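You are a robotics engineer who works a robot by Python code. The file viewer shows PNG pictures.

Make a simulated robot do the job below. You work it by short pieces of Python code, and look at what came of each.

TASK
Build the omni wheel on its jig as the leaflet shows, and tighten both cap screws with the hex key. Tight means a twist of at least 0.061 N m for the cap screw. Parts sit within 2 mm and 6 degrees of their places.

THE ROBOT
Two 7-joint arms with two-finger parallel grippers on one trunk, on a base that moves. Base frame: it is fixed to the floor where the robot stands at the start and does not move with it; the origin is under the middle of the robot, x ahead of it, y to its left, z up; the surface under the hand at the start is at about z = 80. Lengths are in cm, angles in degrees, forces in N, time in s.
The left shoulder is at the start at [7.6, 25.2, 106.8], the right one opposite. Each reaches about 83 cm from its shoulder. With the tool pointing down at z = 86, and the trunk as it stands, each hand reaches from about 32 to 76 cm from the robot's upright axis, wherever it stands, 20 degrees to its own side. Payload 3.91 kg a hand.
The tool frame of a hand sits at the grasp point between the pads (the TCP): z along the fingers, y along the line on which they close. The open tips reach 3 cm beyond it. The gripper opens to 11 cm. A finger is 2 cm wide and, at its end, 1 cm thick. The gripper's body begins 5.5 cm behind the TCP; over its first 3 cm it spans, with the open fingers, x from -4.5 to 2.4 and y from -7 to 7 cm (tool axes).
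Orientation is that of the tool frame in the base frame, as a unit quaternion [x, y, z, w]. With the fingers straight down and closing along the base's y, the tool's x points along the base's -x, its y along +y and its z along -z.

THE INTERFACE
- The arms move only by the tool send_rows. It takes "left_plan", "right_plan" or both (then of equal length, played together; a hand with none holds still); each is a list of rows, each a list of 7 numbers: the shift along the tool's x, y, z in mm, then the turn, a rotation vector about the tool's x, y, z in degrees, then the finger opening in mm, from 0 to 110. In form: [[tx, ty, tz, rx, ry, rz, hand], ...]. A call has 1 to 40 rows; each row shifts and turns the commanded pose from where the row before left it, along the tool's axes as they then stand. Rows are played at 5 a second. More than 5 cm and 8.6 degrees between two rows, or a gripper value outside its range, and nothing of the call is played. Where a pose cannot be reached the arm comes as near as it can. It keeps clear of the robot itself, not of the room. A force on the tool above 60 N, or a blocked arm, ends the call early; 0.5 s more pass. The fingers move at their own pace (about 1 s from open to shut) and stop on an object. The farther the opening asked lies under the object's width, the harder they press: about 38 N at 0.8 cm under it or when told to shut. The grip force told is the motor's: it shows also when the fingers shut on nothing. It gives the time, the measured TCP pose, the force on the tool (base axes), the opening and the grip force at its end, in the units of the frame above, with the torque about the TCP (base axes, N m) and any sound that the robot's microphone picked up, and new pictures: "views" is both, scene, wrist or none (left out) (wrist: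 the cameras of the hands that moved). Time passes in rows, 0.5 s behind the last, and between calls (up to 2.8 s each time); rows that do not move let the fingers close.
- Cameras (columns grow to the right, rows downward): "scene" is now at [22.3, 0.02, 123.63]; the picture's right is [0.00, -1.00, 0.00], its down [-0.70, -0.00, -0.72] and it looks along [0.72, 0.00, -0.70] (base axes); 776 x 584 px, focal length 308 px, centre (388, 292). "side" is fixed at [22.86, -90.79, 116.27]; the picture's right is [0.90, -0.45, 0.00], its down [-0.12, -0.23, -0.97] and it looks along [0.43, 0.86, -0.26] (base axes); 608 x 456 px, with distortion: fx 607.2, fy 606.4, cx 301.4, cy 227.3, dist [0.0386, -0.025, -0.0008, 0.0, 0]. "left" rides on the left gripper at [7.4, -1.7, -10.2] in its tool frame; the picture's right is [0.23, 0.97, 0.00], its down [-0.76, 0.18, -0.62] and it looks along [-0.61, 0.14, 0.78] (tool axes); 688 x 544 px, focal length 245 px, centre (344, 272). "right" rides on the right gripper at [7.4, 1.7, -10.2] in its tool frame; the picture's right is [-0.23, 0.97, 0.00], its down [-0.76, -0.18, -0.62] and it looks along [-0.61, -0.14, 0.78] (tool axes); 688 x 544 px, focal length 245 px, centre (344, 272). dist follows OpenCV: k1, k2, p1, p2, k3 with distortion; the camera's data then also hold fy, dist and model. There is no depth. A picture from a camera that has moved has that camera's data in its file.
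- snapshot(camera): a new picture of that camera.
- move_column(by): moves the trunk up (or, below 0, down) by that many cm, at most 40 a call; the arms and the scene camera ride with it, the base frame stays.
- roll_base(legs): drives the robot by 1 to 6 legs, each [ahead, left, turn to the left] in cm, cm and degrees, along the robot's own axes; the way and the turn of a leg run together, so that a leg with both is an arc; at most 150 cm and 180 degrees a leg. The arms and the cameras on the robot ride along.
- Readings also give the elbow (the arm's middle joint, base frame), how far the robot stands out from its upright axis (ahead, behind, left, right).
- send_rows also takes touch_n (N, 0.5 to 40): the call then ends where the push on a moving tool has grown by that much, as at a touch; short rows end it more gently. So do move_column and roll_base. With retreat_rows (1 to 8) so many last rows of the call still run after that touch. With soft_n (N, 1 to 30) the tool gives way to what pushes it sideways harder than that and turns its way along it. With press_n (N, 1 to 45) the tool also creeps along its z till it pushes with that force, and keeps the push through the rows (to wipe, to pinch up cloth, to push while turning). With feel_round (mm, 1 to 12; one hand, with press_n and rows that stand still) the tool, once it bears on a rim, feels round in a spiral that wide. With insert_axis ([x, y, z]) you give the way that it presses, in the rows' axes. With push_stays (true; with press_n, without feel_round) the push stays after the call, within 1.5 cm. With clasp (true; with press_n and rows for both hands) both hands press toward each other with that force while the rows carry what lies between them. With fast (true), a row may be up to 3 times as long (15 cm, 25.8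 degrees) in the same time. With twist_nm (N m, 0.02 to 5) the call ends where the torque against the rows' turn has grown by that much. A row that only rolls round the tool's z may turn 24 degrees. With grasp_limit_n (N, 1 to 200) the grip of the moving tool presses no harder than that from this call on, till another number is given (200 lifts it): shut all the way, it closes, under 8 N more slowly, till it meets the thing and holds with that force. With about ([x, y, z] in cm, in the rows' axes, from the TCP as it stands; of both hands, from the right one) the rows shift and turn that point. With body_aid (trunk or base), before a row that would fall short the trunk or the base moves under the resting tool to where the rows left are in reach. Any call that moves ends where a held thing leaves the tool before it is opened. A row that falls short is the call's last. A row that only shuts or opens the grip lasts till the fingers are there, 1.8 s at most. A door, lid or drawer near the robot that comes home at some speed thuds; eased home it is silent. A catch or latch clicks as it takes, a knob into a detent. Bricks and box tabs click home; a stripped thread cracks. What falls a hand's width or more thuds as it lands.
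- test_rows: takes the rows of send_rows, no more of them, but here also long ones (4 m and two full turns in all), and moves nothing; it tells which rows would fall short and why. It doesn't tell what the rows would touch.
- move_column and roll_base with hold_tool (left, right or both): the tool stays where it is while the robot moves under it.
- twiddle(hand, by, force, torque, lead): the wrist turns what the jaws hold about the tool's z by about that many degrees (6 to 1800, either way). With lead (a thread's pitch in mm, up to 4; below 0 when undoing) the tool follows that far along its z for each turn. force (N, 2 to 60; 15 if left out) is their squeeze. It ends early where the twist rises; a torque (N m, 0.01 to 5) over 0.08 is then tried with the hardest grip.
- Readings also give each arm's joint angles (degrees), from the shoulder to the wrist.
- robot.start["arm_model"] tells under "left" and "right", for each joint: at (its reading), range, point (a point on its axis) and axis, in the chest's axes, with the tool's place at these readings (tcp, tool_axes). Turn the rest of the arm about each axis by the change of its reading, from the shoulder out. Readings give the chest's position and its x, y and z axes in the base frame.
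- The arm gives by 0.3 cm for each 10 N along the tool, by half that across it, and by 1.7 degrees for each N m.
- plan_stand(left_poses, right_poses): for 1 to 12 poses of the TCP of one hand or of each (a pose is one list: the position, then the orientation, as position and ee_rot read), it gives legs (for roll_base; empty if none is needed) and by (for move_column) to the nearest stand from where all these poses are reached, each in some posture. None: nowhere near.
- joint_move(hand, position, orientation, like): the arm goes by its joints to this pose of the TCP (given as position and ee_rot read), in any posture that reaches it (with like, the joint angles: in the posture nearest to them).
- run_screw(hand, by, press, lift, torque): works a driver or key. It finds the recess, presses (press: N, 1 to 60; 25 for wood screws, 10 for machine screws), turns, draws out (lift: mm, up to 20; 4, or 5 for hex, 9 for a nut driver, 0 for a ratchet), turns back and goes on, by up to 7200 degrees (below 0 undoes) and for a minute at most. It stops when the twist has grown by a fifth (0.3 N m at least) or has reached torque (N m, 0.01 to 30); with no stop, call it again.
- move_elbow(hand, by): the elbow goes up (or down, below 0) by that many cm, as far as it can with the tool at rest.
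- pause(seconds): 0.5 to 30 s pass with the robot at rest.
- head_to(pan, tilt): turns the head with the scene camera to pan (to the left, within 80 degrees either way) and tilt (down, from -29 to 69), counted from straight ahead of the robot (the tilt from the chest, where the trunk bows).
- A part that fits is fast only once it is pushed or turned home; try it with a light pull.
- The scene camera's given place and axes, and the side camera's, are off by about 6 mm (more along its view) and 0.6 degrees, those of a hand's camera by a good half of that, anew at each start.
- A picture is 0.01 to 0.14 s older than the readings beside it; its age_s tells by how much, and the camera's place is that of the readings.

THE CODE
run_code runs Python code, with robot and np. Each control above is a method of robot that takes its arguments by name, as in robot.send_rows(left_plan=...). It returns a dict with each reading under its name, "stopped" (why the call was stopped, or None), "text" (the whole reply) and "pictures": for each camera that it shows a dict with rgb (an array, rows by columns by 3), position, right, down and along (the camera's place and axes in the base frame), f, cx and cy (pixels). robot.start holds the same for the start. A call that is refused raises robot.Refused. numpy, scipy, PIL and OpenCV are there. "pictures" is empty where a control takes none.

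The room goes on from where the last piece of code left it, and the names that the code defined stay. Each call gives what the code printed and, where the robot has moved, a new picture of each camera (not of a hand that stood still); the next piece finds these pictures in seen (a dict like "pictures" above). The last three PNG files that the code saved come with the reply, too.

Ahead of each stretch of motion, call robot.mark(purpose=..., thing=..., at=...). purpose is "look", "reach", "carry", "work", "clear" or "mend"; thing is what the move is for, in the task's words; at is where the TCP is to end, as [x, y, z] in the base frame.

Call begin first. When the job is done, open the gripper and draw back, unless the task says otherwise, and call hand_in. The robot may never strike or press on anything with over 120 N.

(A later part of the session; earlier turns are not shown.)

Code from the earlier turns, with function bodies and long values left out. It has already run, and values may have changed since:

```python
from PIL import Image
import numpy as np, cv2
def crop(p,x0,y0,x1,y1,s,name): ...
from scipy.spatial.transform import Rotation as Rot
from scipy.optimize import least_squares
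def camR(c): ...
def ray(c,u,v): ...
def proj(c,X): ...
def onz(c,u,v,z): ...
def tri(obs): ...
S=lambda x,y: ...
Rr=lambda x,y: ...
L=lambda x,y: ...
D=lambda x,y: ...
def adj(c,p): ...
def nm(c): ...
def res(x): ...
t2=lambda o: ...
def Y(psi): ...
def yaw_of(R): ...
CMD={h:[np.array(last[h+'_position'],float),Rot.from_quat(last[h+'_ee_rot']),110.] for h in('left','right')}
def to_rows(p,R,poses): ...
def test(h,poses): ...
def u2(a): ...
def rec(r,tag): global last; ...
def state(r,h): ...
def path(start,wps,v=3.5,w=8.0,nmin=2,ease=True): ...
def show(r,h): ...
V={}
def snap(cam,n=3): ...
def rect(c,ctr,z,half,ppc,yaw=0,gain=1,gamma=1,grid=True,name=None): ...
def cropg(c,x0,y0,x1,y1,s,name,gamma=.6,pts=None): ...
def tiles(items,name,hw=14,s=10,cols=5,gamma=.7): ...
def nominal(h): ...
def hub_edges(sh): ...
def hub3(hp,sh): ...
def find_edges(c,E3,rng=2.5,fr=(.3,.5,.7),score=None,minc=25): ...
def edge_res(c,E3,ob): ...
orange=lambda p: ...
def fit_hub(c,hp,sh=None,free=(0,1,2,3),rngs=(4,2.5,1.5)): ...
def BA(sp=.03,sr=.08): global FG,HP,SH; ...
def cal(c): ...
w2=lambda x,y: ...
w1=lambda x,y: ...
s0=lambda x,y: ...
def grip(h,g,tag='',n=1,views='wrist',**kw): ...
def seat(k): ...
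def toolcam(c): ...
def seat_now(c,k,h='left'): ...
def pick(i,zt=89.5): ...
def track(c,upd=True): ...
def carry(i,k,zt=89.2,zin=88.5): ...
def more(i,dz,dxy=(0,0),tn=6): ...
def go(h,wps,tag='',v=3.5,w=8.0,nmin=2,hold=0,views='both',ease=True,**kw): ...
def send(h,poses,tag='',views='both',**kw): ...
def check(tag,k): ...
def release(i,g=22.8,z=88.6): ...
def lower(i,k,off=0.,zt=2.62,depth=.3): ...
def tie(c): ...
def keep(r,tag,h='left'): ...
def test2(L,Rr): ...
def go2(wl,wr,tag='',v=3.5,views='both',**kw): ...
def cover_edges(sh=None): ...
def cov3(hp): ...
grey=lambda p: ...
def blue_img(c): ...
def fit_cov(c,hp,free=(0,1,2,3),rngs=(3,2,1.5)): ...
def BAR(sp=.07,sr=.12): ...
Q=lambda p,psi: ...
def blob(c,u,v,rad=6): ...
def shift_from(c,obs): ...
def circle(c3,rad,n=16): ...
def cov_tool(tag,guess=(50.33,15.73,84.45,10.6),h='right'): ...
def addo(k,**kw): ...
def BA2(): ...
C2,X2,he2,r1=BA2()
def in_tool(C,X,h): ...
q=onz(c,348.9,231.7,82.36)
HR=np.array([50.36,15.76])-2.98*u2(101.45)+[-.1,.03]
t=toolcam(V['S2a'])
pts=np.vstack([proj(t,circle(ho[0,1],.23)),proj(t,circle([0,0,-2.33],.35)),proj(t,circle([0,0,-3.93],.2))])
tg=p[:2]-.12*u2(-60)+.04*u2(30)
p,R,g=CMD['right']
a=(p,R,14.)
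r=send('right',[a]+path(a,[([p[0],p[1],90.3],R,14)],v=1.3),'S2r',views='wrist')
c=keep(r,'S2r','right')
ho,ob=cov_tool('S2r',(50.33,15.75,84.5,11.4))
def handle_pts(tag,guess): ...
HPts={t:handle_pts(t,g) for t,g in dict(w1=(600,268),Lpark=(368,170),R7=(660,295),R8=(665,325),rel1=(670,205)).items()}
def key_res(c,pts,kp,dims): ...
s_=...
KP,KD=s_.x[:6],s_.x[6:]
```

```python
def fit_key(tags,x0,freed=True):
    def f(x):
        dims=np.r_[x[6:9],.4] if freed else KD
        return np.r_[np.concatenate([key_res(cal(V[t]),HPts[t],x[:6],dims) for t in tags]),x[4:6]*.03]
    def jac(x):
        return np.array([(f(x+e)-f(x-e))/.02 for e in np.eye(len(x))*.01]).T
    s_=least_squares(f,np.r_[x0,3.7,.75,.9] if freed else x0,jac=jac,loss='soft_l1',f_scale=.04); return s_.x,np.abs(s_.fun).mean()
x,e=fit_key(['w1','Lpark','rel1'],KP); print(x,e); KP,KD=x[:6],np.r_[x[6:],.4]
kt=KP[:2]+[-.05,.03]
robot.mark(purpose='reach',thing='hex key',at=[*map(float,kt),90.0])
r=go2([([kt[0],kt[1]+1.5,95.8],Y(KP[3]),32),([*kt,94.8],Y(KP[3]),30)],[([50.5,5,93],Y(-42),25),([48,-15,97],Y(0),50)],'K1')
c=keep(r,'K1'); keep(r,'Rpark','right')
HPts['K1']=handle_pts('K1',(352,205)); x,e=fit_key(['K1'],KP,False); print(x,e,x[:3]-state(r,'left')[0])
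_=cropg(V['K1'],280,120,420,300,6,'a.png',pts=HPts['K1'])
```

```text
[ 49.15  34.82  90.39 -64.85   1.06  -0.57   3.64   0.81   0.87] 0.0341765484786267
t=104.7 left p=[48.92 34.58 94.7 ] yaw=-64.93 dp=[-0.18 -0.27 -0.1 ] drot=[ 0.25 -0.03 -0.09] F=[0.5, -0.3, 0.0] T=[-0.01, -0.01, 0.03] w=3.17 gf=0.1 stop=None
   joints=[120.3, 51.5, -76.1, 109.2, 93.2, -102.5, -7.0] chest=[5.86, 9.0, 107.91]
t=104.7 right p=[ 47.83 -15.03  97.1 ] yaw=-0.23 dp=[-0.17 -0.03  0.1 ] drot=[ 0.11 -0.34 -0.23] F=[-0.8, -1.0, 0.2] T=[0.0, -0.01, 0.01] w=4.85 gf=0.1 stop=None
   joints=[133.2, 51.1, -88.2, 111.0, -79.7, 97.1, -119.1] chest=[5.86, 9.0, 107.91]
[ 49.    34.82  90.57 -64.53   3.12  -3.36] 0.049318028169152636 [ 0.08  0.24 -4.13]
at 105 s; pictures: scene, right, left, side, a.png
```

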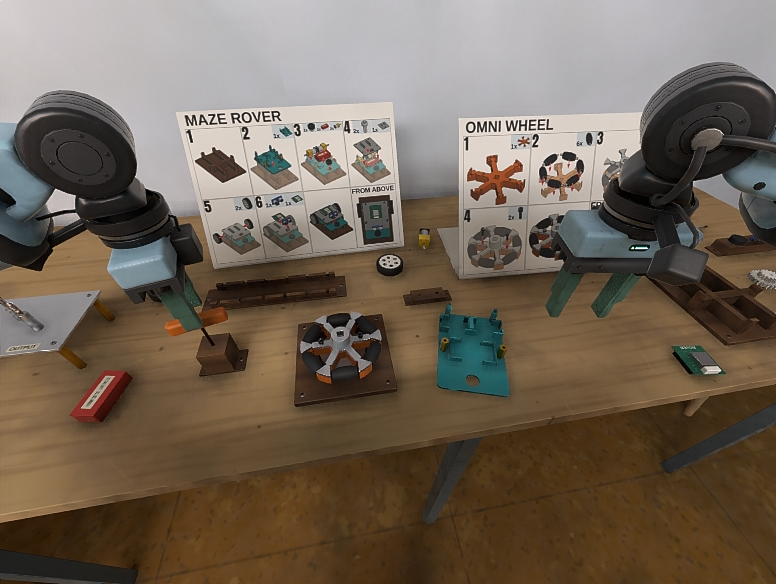

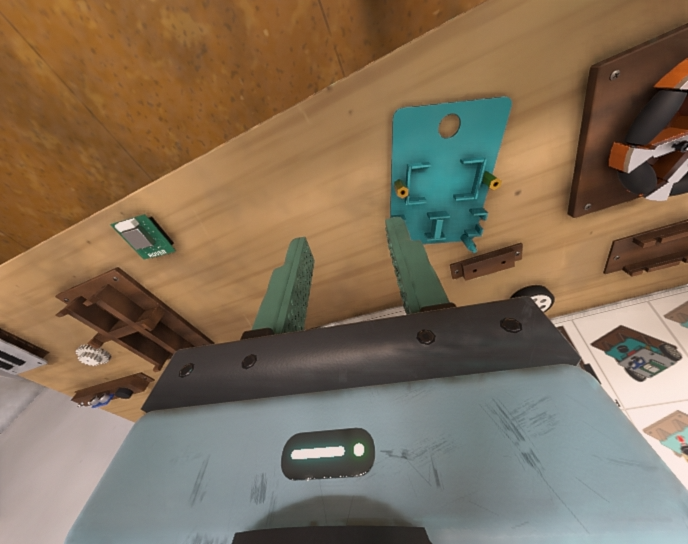

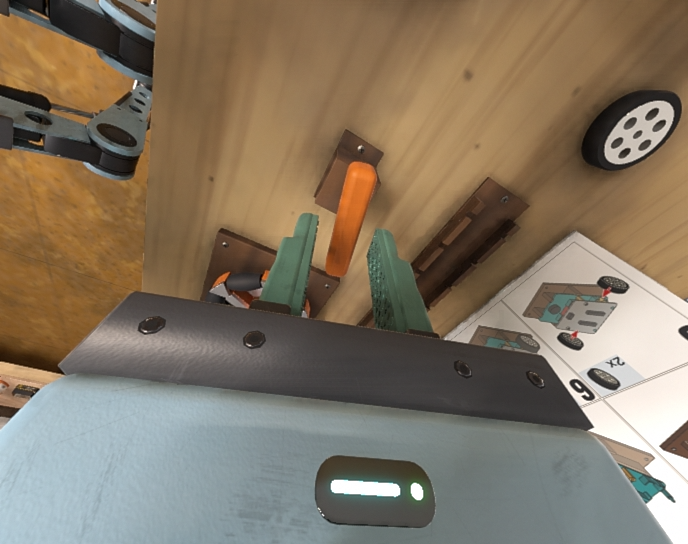

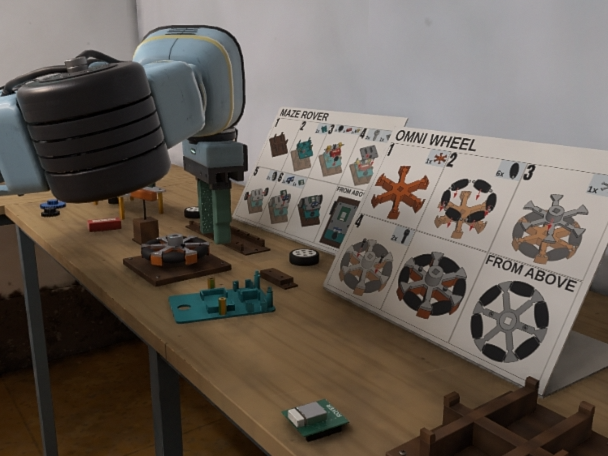

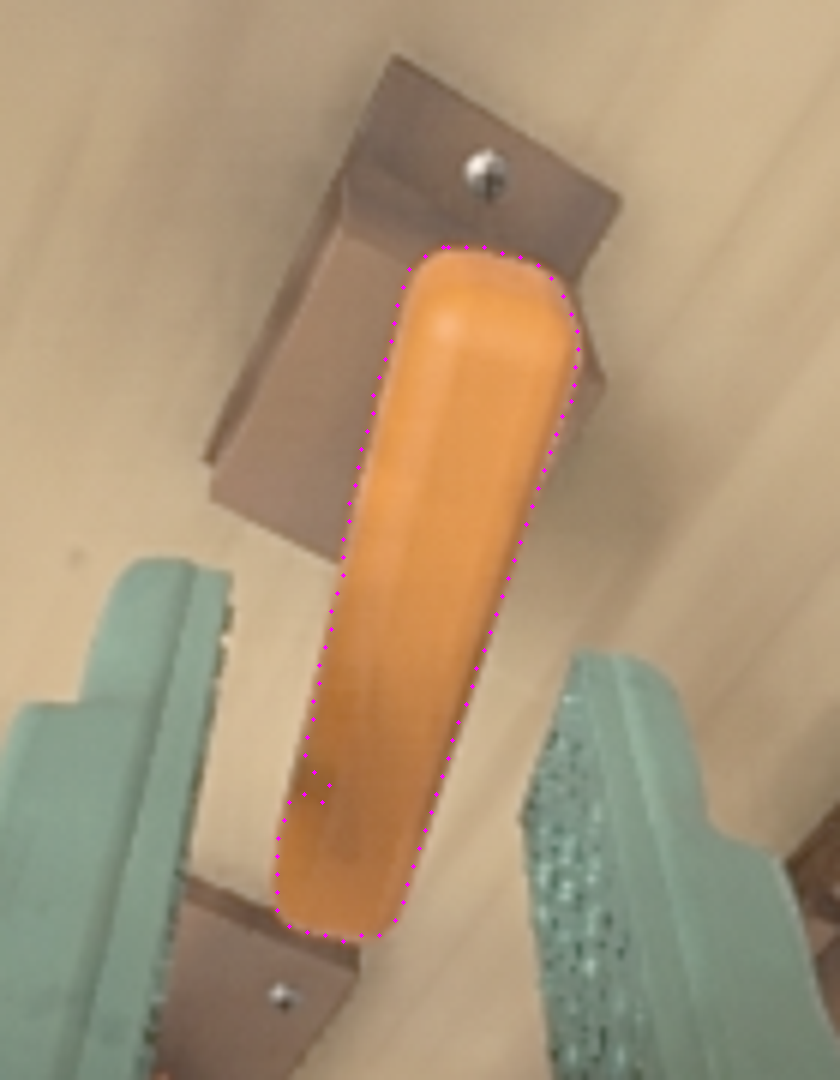

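```python
G={'jNL':X2['jNL'],'jFL':X2['jFL'],'k2':X2['k2'],'f1':onz(cal(V['rel1']),522,133.6,80.5),'f2':onz(cal(V['K1']),361.3,149.8,80.5),'bt':onz(cal(V['w1']),528.4,198.2,85.0)}
vs=['w1','h1_','rel1','R7','R8','Lpark','Lpark2','K1']
it=[]
for k in G:
    for t in vs:
        u,v=proj(cal(V[t]),G[k])[0]; it.append((V[t],round(u,1),round(v,1),k+t))
tiles(it,'a.png',cols=8,hw=10,s=10,gamma=.6)
```

```text
at 105 s; pictures: a.png
```

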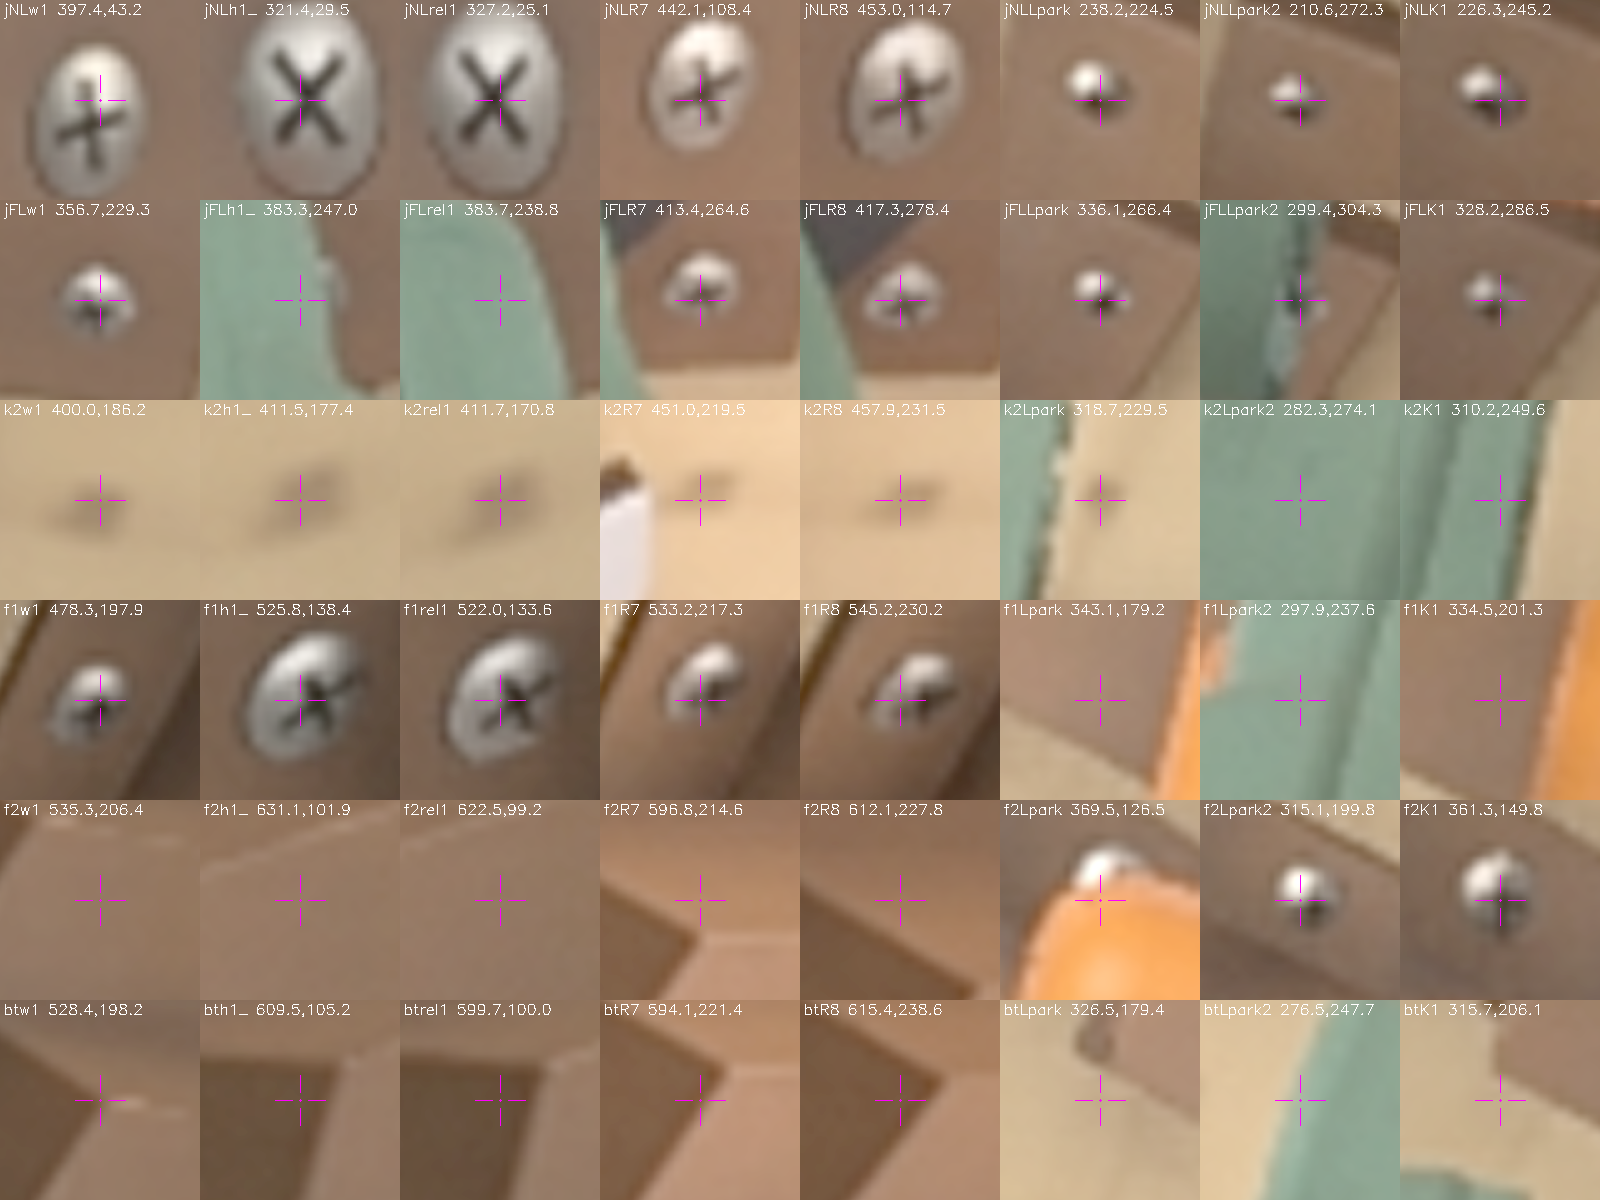

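```python
addo('jNL',h1_=(322.3,29.4),rel1=(326.7,24.9),Lpark=(238.4,224.3),Lpark2=(210.6,272.6),K1=(225.7,245.2))
addo('jFL',Lpark=(336.5,266.3),K1=(327.8,286.6))
addo('k2',h1_=(411.9,177.3),rel1=(411.8,171.0),R7=(451.3,218.4),R8=(458.6,231.2),Lpark=(319,229.4))
addo('f1',w1=(477.9,198.7),h1_=(527.2,137.7),rel1=(523.1,133.3),R7=(534.2,216.2),R8=(547.2,229.9))
addo('f2',Lpark2=(316.2,200.1),K1=(361.6,149.6))
addo('bt',w1=(528.4,198.2),h1_=(613.4,101.9),rel1=(604.2,97.1),R7=(596.8,218.5),R8=(619.9,236.5),Lpark=(327.4,175.6),K1=(314.8,203.0))
addo('kh',w1=(537,227.7),h1_=(652,135),rel1=(640.5,130),R8=(632,263),R7=(609.5,243.5))
addo('jNR',h1_=(117.5,128.5),rel1=(125.8,120))
C2,X2,he2,r1=BA2(); print(he2,np.sqrt(np.mean(r1**2)),{k:X2[k] for k in('f1','f2','bt','kh','jNL')},(X2['f1']+X2['f2'])/2)
tags=['w1','Lpark','rel1','K1','R7','R8']
def f(x): 
    return np.r_[np.concatenate([key_res(C2[t],HPts[t],x[:6],x[6:10]) for t in tags]),x[4:6]*.05]
jac=lambda x:np.array([(f(x+e)-f(x-e))/.02 for e in np.eye(len(x))*.01]).T
s_=least_squares(f,np.r_[KP,KD],jac=jac,loss='soft_l1',f_scale=.03); KP,KD=s_.x[:6],s_.x[6:]; print(KP,KD,np.abs(s_.fun).mean())
print('handle in tool',in_tool(C2['K1'],KP[:3],'left'),'hole',in_tool(C2['K1'],X2['kh'],'left'),'base',in_tool(C2['K1'],(X2['f1']+X2['f2'])/2,'left'))
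```

```text
{'left': array([ 0.07, -0.1 ,  0.56,  0.12, -0.22, -0.37]), 'right': array([-0.24, -0.34, -0.48, -0.1 , -0.08,  0.19])} 0.5221687860245834 {'f1': array([49.58, 32.11, 80.54]), 'f2': array([48.72, 37.44, 80.49]), 'bt': array([47.56, 32.53, 84.88]), 'kh': array([49.02, 34.31, 85.39]), 'jNL': array([43.11, 20.9 , 81.29])} [49.15 34.77 80.51]
[ 49.09  34.82  90.37 -64.76   0.07   2.26] [ 3.55  0.71  0.78 -1.26] 0.06154711277029678
handle in tool [-0.11  0.17 -4.33] hole [ 0.34 -0.13 -9.31] base [ -0.01   0.19 -14.19]
at 105 s; pictures: none, as the robot has not moved
```

```python
p,R,g=CMD['left']; psi=yaw_of(R); tg=p[:2]-.06*u2(psi)+.18*u2(psi+90)
r=go('left',[([*tg,p[2]-.8],R,30),([*tg,p[2]-4.6],R,28)],'K2',v=1.3,views='wrist'); keep(r,'K2')
r=grip('left',0,'K3',n=2,grasp_limit_n=200); keep(r,'K3'); KEYPOSE=[CMD['left'][0].copy(),CMD['left'][1]]; KEYREAD=state(r,'left')
t=toolcam(V['K3']); pts=proj(t,np.array([[0,0,-z] for z in(2,3,4,5.2)]))
Image.fromarray(np.hstack([cropg(V[t],290,130,420,330,5,None,gamma=.7,pts=pts) for t in('K2','K3')])).save('a.png')
```

```text
t=106.0 left p=[49.22 34.98 90.23] yaw=-64.93 dp=[-0.02 -0.    0.03] drot=[ 0.16  0.04 -0.09] F=[0.3, -0.3, 0.5] T=[-0.01, 0.02, -0.05] w=2.89 gf=0.0 stop=None
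   joints=[116.4, 52.5, -79.3, 109.9, 89.0, -97.4, -7.9] chest=[5.86, 9.02, 107.95]
t=107.0 left p=[49.22 34.98 90.24] yaw=-64.93 dp=[-0.02 -0.    0.04] drot=[ 0.16  0.04 -0.09] F=[0.8, -0.5, 0.3] T=[-0.03, -0.03, 0.01] w=1.5 gf=37.5 stop=None
   joints=[116.4, 52.5, -79.3, 110.0, 89.0, -97.4, -7.9] chest=[5.86, 9.01, 107.95]
at 107 s; pictures: scene, left, side, a.png
```

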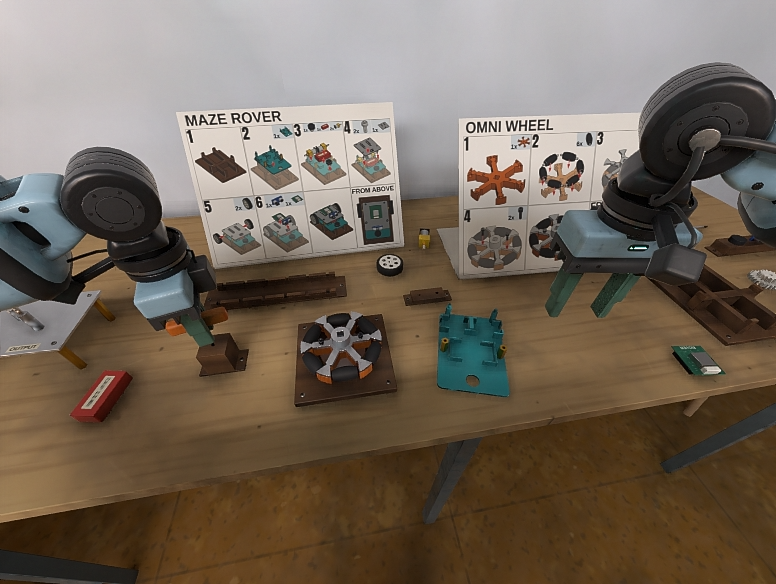

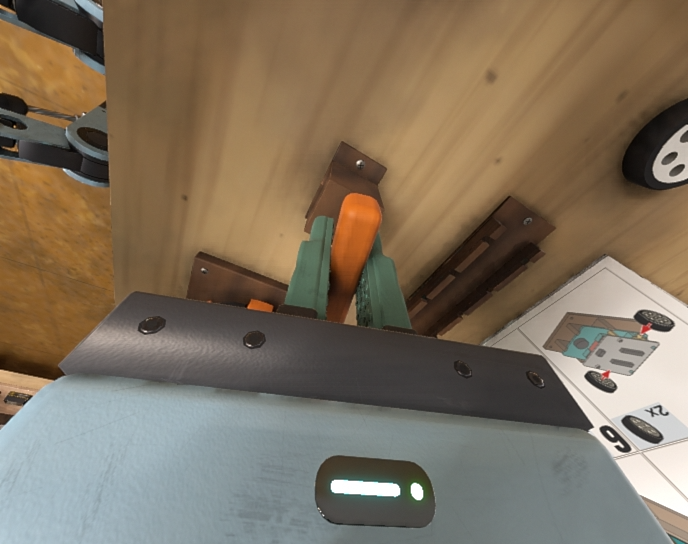

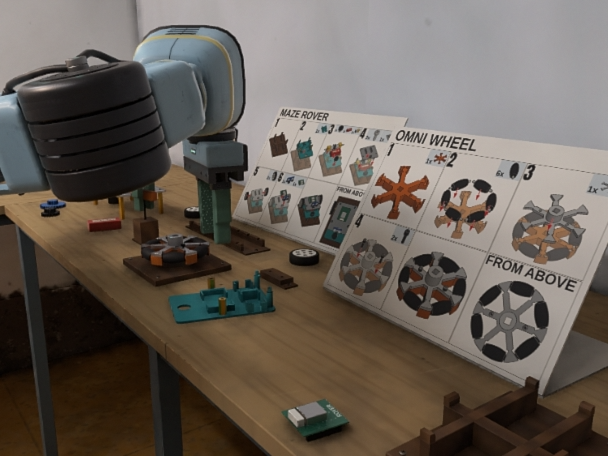

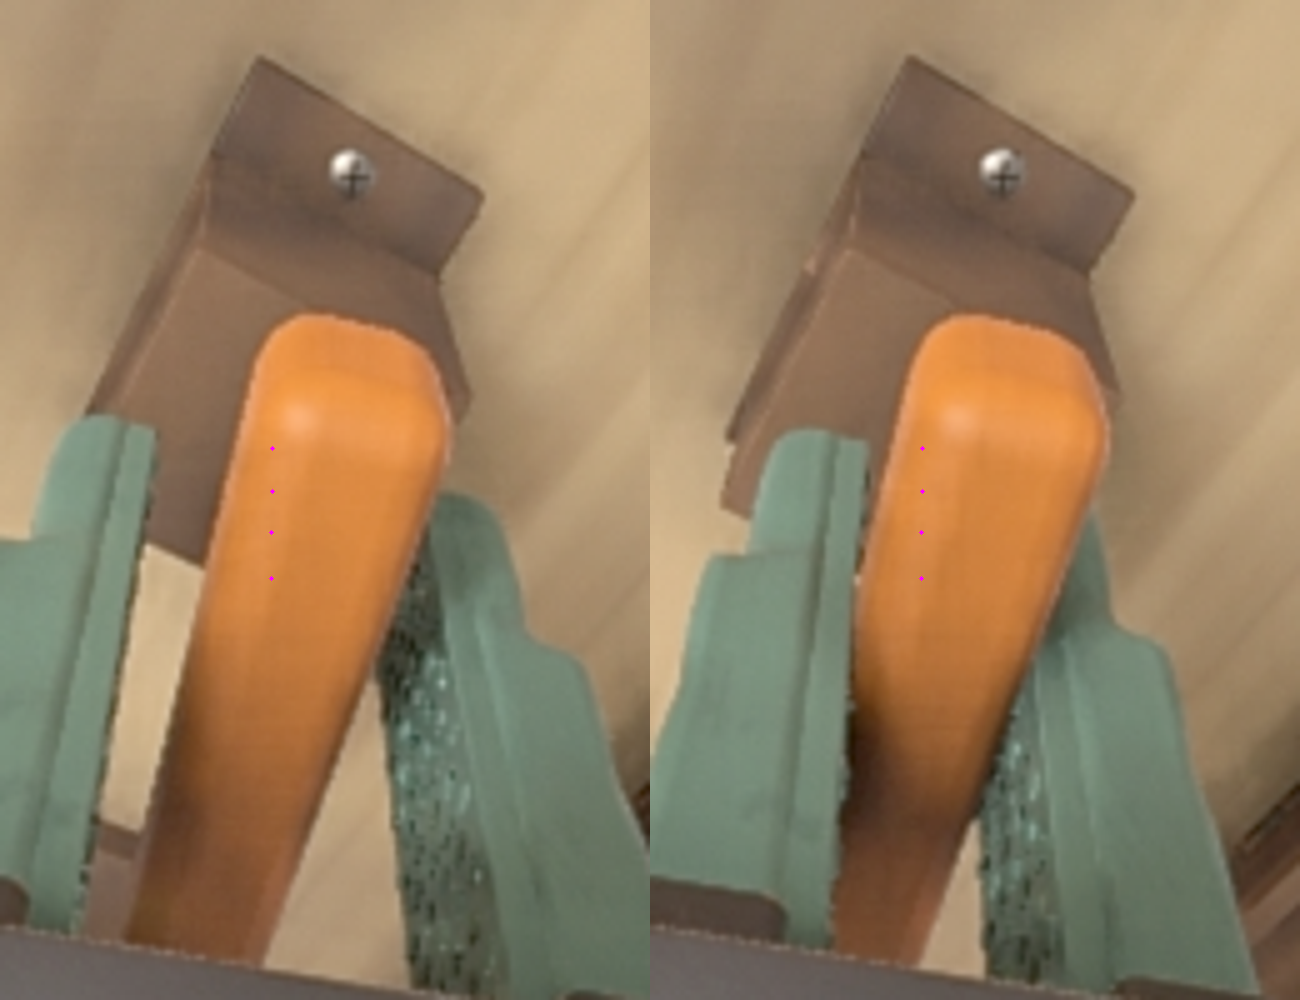

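```python
p,R,g=CMD['left']; SL=np.array([50.36,15.76])+2.98*u2(101.45); SR=np.array([50.36,15.76])-2.98*u2(101.45)
robot.mark(purpose='carry',thing='hex key',at=[*map(float,SL),95.5])
r=go('left',[(p+[0,0,5.3],R,0)],'K4',v=1.5,views='none')
assert np.linalg.norm(r['left_force'])<4
r=go('left',[([*(p[:2]*.8+SL*.2),97.0],R,0),([*SL,96.6],R,0)],'K5',v=2.5); c=keep(r,'K5')
sd=robot.snapshot(camera='side')['pictures']['side']; V['K5side']=sd; V['K5scene']=r['pictures']['scene']
t=toolcam(c); pts=proj(t,np.array([[0,0,-z] for z in(7,8,9,10)]))
_=cropg(c,270,120,430,260,8,'a.png',gamma=.7,pts=pts)
Image.fromarray(np.hstack([cropg(sd,135,185,205,265,10,None,gamma=.6),cropg(r['pictures']['scene'],295,285,365,365,10,None,gamma=.7)])).save('b.png')
```

```text
t=108.3 left p=[49.2  34.84 95.49] yaw=-64.93 dp=[-0.04 -0.14 -0.01] drot=[ 0.19 -0.12 -0.09] F=[0.5, 0.1, -0.7] T=[0.0, 0.02, 0.01] w=1.5 gf=38.5 stop=None
   joints=[121.0, 51.3, -75.8, 108.4, 93.8, -103.3, -7.5] chest=[5.86, 9.02, 107.95]
t=110.2 left p=[49.75 18.69 96.49] yaw=-64.93 dp=[-0.02  0.01 -0.11] drot=[ 0.16  0.04 -0.09] F=[0.2, 0.5, 0.3] T=[-0.01, -0.01, 0.02] w=1.5 gf=37.9 stop=None
   joints=[126.9, 27.1, -81.8, 99.8, 96.3, -99.8, 8.7] chest=[5.86, 9.02, 107.94]
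at 110 s; pictures: scene, left, side, a.png, b.png
```

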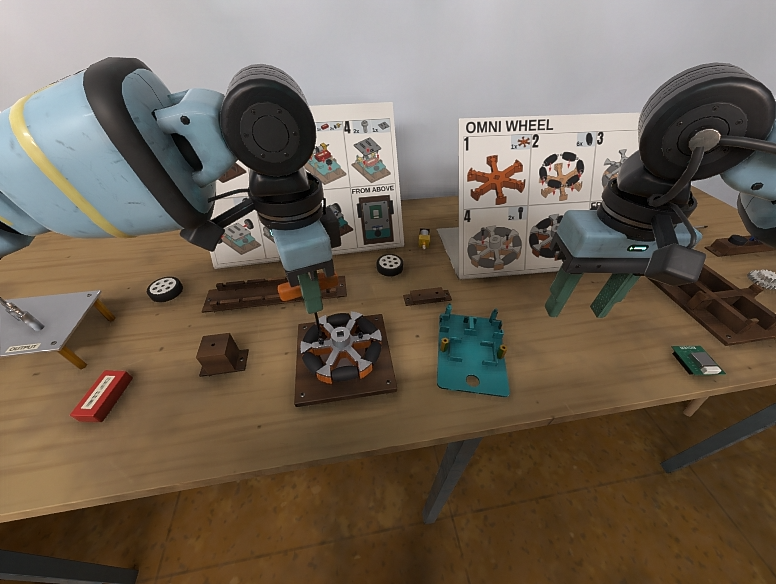

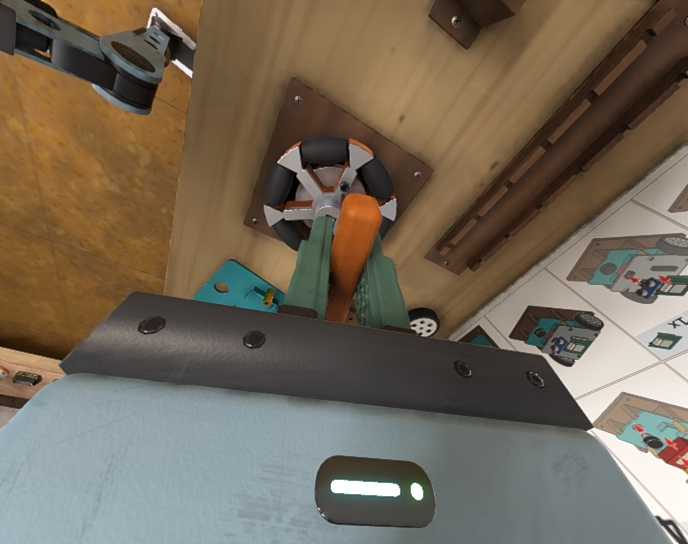

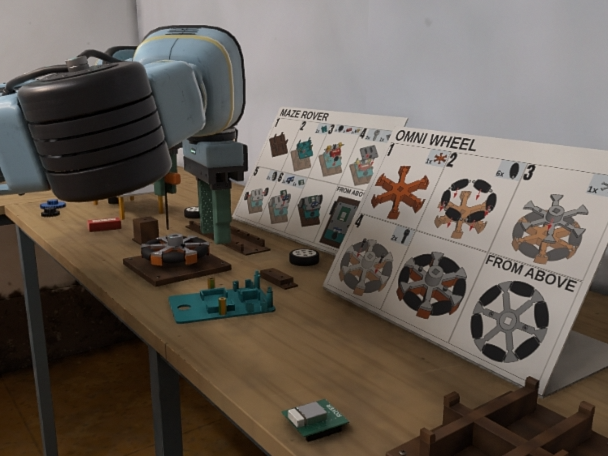

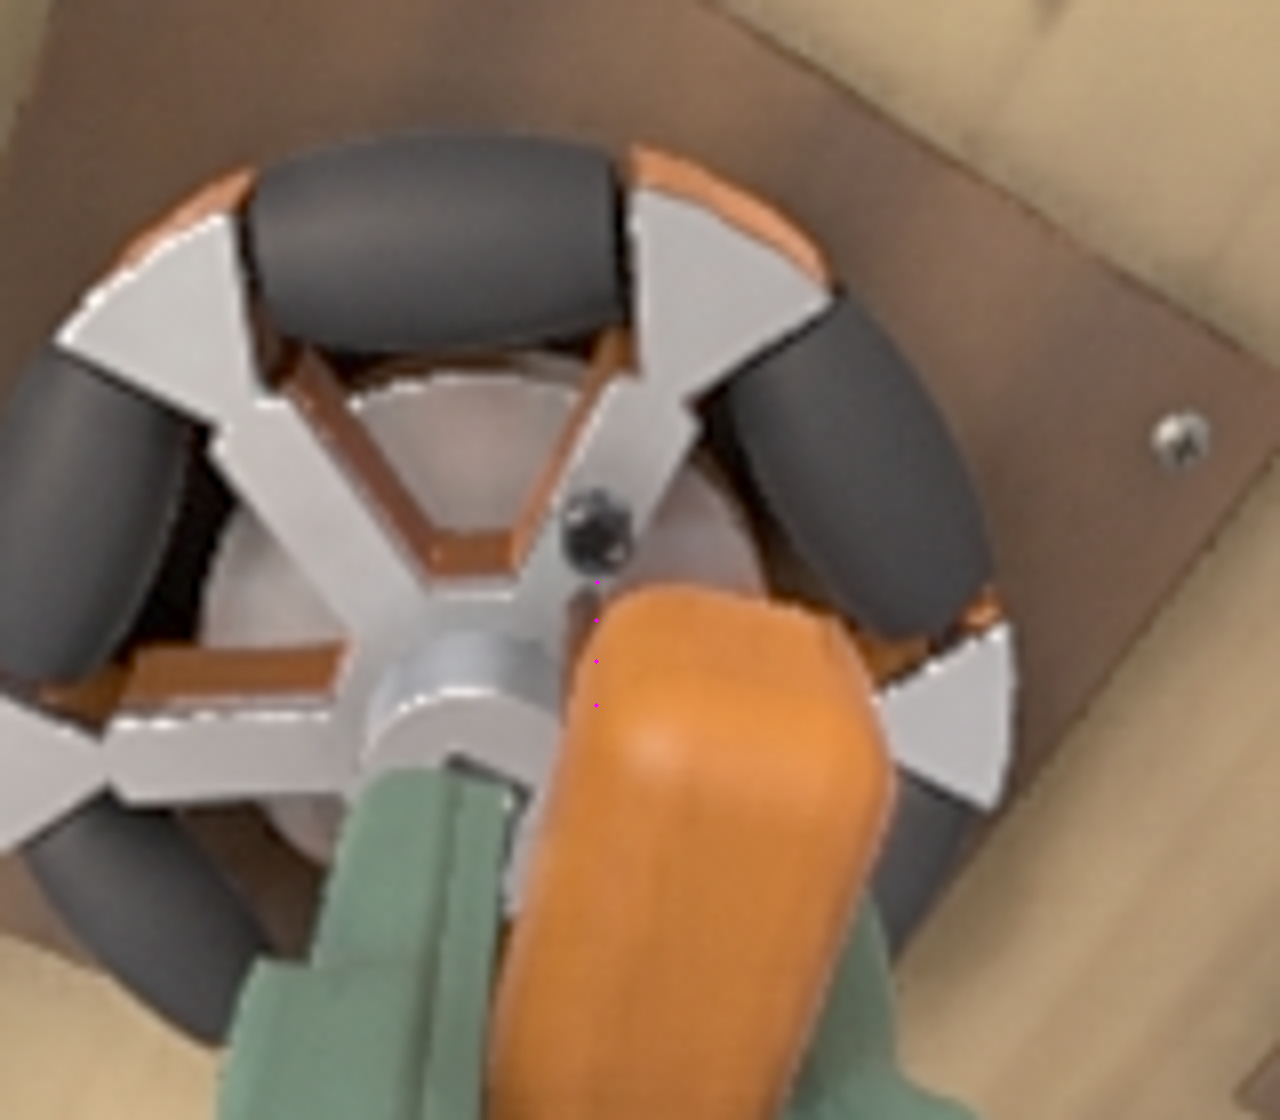

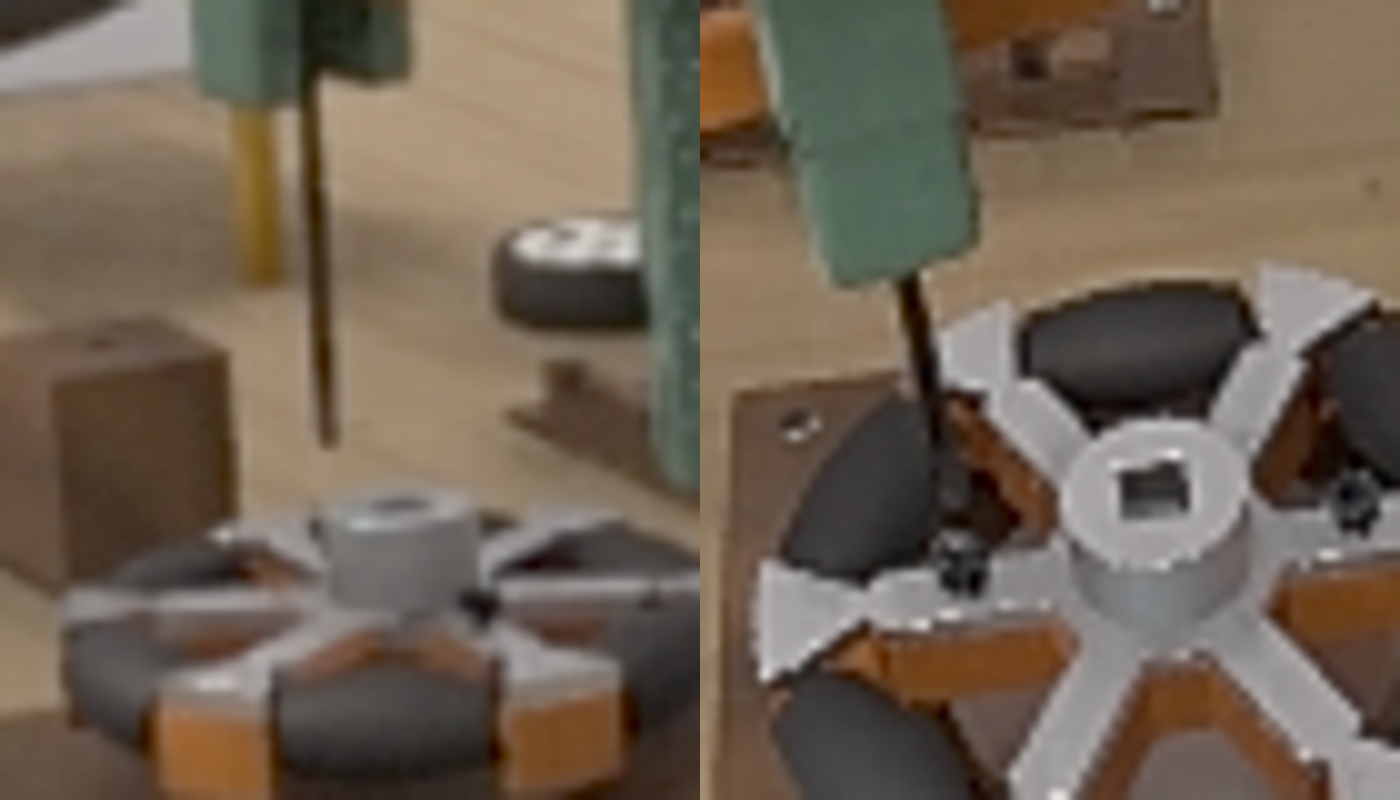

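```python
def local(c,obs,sp=.3,sr=.3):
    def f(x): 
        d=adj(c,x); return np.r_[np.concatenate([(proj(d,X)[0]-uv)/.3 for X,uv in obs]),x[:3]/sp,x[3:]/sr]
    s_=least_squares(f,np.zeros(6)); print('local',s_.x,np.abs(s_.fun[:-6]).max()*.3); return adj(c,s_.x)
cl=local(cal(V['K5']),[(X2['jNL'],(298.7,99.3)),(X2['jFL'],(418.1,175.3)),(X2['jNR'],(254.9,221.8)),(X2['f1'],(456.3,21.8)),(X2['rs'],(445.5,263))],.1,.13)
cr=local(cal(V['S2r']),[(X2['jNL'],(257.3,36.3)),(X2['jFL'],(468.3,71.6)),(X2['jNR'],(270.7,230.6)),(X2['jFR'],(409,246.3))],.1,.13)
cp,ob,e=fit_cov(cr,[50.36,15.73,84.5,11.4]); print(cp,e); print(fit_cov(cl,cp)[::2])
boss=np.r_[cp[:2],86.2]
cs=local(V['K5scene'],[(X2['jFL'],(304.7,327.2)),(boss,(340.4,334.2)),(X2['jNL'],(302.6,395.7)),(X2['jNR'],(388.8,383))],.5,.4)
cd=local(V['K5side'],[(X2['jNL'],(130.6,259.2)),(X2['jNR'],(157.6,277)),(X2['jFR'],(222.4,263)),(boss,(174.8,235.6)),(np.array([49.15,34.78,84.88]),(145,219.3))],.5,.4)
print('left head',tri([(cl,344.7,187.5),(cr,358.6,128.6),(cs,320.8,340.5)]))
print('right head',tri([(cd,183.2,244.7),(cr,347.4,226.6),(cs,360.3,334.2)]))
tip,e=tri([(cl,343.2,195.4),(cd,167.9,229.6)]); print('tip',tip,e,'scene',proj(cs,np.array([tip,tip+[0,0,1],tip+[0,0,4.5]])),'side top',proj(cd,tip+[0,0,6.6]))
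print('tip in tool',in_tool(cl,tip,'left'))
```

```text
local [-0.1   0.04  0.03 -0.    0.31 -0.09] 0.8018336321143097
local [ 0.   -0.16  0.12  0.12 -0.05 -0.01] 0.3697859689649192
[50.36 15.76 84.44 11.43] 0.2275562800144112
(array([50.38, 15.77, 84.57, 11.56]), np.float64(0.23392230294111493))
local [ 0.26  0.46  0.41 -0.48  0.1  -0.34] 0.22884241960656482
local [ 0.29 -0.7   0.2  -0.22  0.07  0.02] 0.6112177657614098
left head (array([49.74, 18.73, 85.45]), [array([-0. ,  0.1]), array([0.1, 0.4]), array([-0.2,  0.1])])
right head (array([51.05, 12.86, 85.19]), [array([-0.2, -0.4]), array([1.6, 0.1]), array([0.4, 0.7])])
tip [49.82 18.48 86.69] [array([0.4, 0.4]), array([-0.2,  0.1])] scene [[321.14 335.12]
 [320.12 330.88]
 [316.28 314.95]] side top [[165.56 195.1 ]]
tip in tool [ 0.19 -0.04 -9.8 ]
at 110 s; pictures: none, as the robot has not moved
```

```python
p,R,g=CMD['left']
r=go('left',[(p+[-.06,.17,-.8],R,0)],'K6',v=.5); c=keep(r,'K6')
def views3(tag,r=None,cx=0):
    c=V[tag]; sd=robot.snapshot(camera='side')['pictures']['side']; sc=robot.snapshot(camera='scene')['pictures']['scene']; V[tag+'side']=sd; V[tag+'scene']=sc
    Image.fromarray(np.hstack([cropg(c,320,165,365,225,12,None,gamma=.6),cropg(sd,152,200,197,260,12,None,gamma=.5),cropg(sc,300+cx,300,345+cx,360,12,None,gamma=.5)])).save('a.png')
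views3('K6')
```

```text
t=110.9 left p=[49.89 18.74 95.56] yaw=-64.93 dp=[ 0.18 -0.11 -0.24] drot=[ 0.16  0.04 -0.09] F=[0.7, -0.4, -0.4] T=[-0.02, 0.02, 0.0] w=1.5 gf=37.8 stop=None
   joints=[126.1, 27.5, -82.2, 100.3, 95.5, -99.2, 8.6] chest=[5.87, 9.02, 107.94]
at 111 s; pictures: scene, left, side, a.png
```

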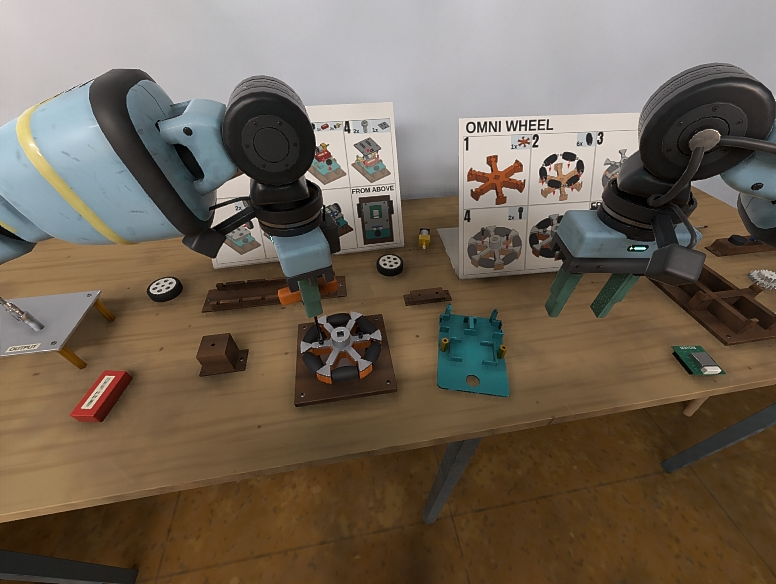

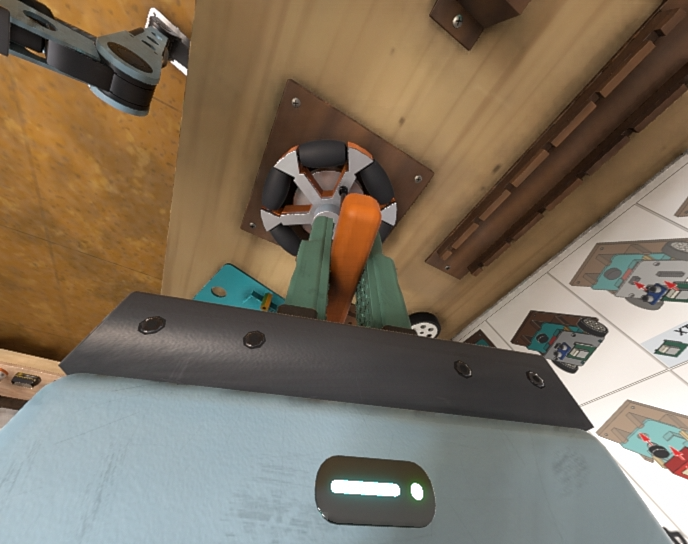

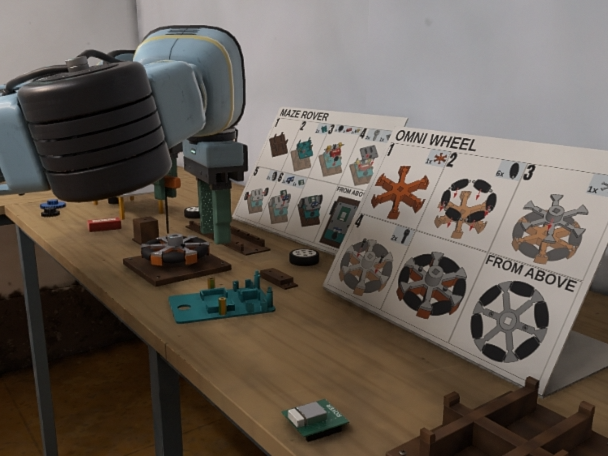

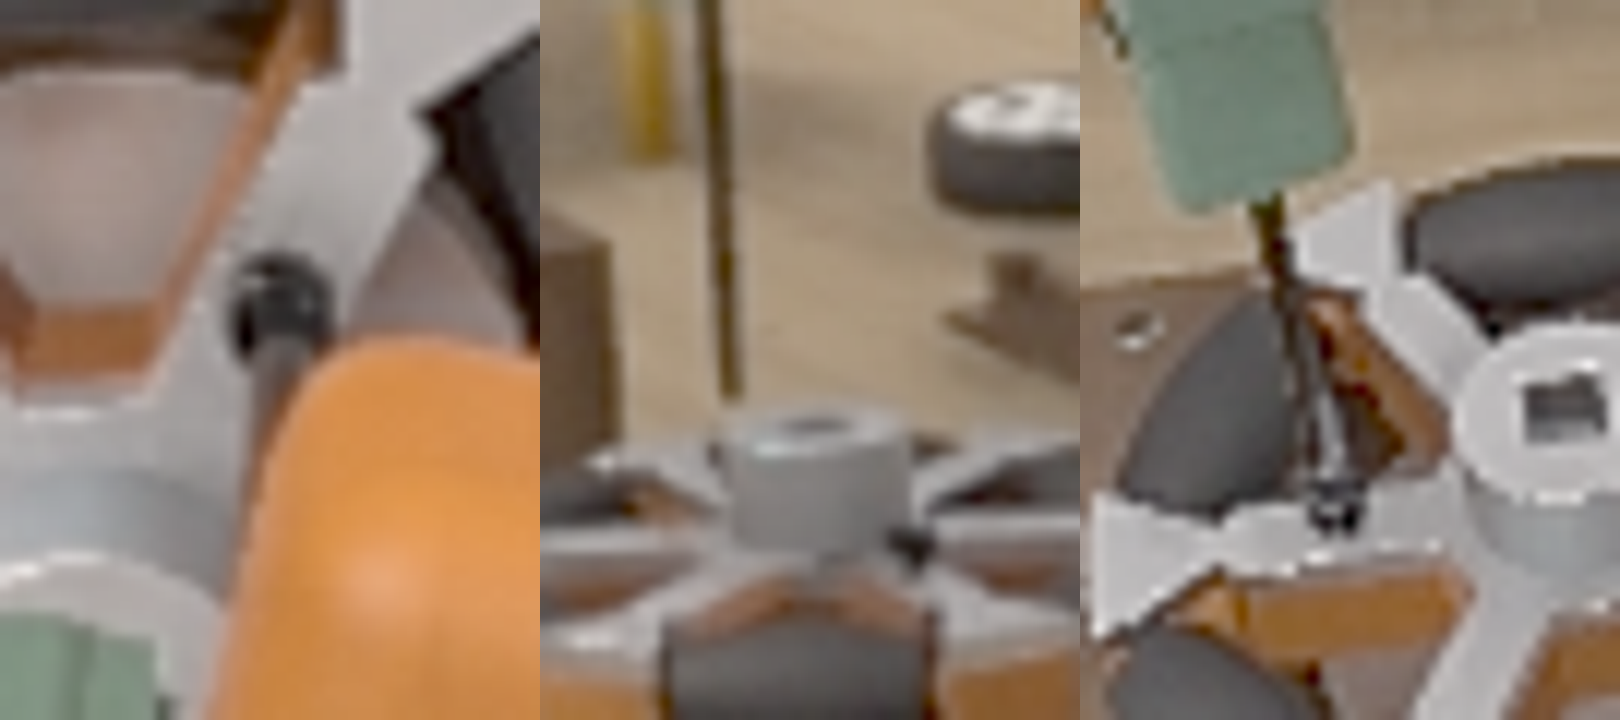

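```python
K6CMD=[CMD['left'][0].copy(),CMD['left'][1]]
robot.mark(purpose='work',thing='first cap screw, with the hex key',at=[float(K6CMD[0][0]),float(K6CMD[0][1]),94.4])
r=rec(robot.run_screw(hand='left',by=3600,press=10,lift=5,torque=0.10),'run1'); print(r['text'])
def after(r,tag,h='left'):
    q=dict(r); q['pictures']={h:robot.snapshot(camera=h)['pictures'][h]}; return keep(q,tag,h)
after(r,'K7'); views3('K7')
```

```text
t: 167.7
left_position: [49.87, 18.73, 95.19]
left_ee_rot: [0.987, -0.159, 0.008, 0.001]
left_force: [0.4, 0.2, 0.5]
left_ft_torque: [0.0, 0.02, -0.01]
left_grip_width: 1.5
left_gripper_force: 37.7
left_joint angles: [119.1, 26.5, -73.6, 101.1, 89.7, -104.9, -124.2]
left_elbow: [38.78, 46.7, 106.2]
right_position: [47.86, -15.07, 97.12]
right_ee_rot: [0.003, 1.0, 0.0, 0.004]
right_force: [-0.6, 0.1, 0.3]
right_ft_torque: [0.01, 0.0, 0.02]
right_grip_width: 4.85
right_gripper_force: 0.1
right_joint angles: [133.4, 50.9, -88.1, 110.9, -79.6, 97.3, -118.8]
right_elbow: [30.4, -40.07, 111.55]
trunk travel left (down, up): [-33.2, 18.2]
robot x, y, heading: [0.18, 9.13, 0.1]
stands out: [59.7, 31.0, 44.4, 55.8]
chest position: [5.84, 8.97, 107.83]
chest axes: [[0.8489, 0.0001, -0.5285], [-0.0001, 1.0, 0.0], [0.5285, 0.0001, 0.8489]]
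head pan, tilt: [0.1, 44.3]
turned: 706.0
at 168 s; pictures: scene, left, side, a.png
```

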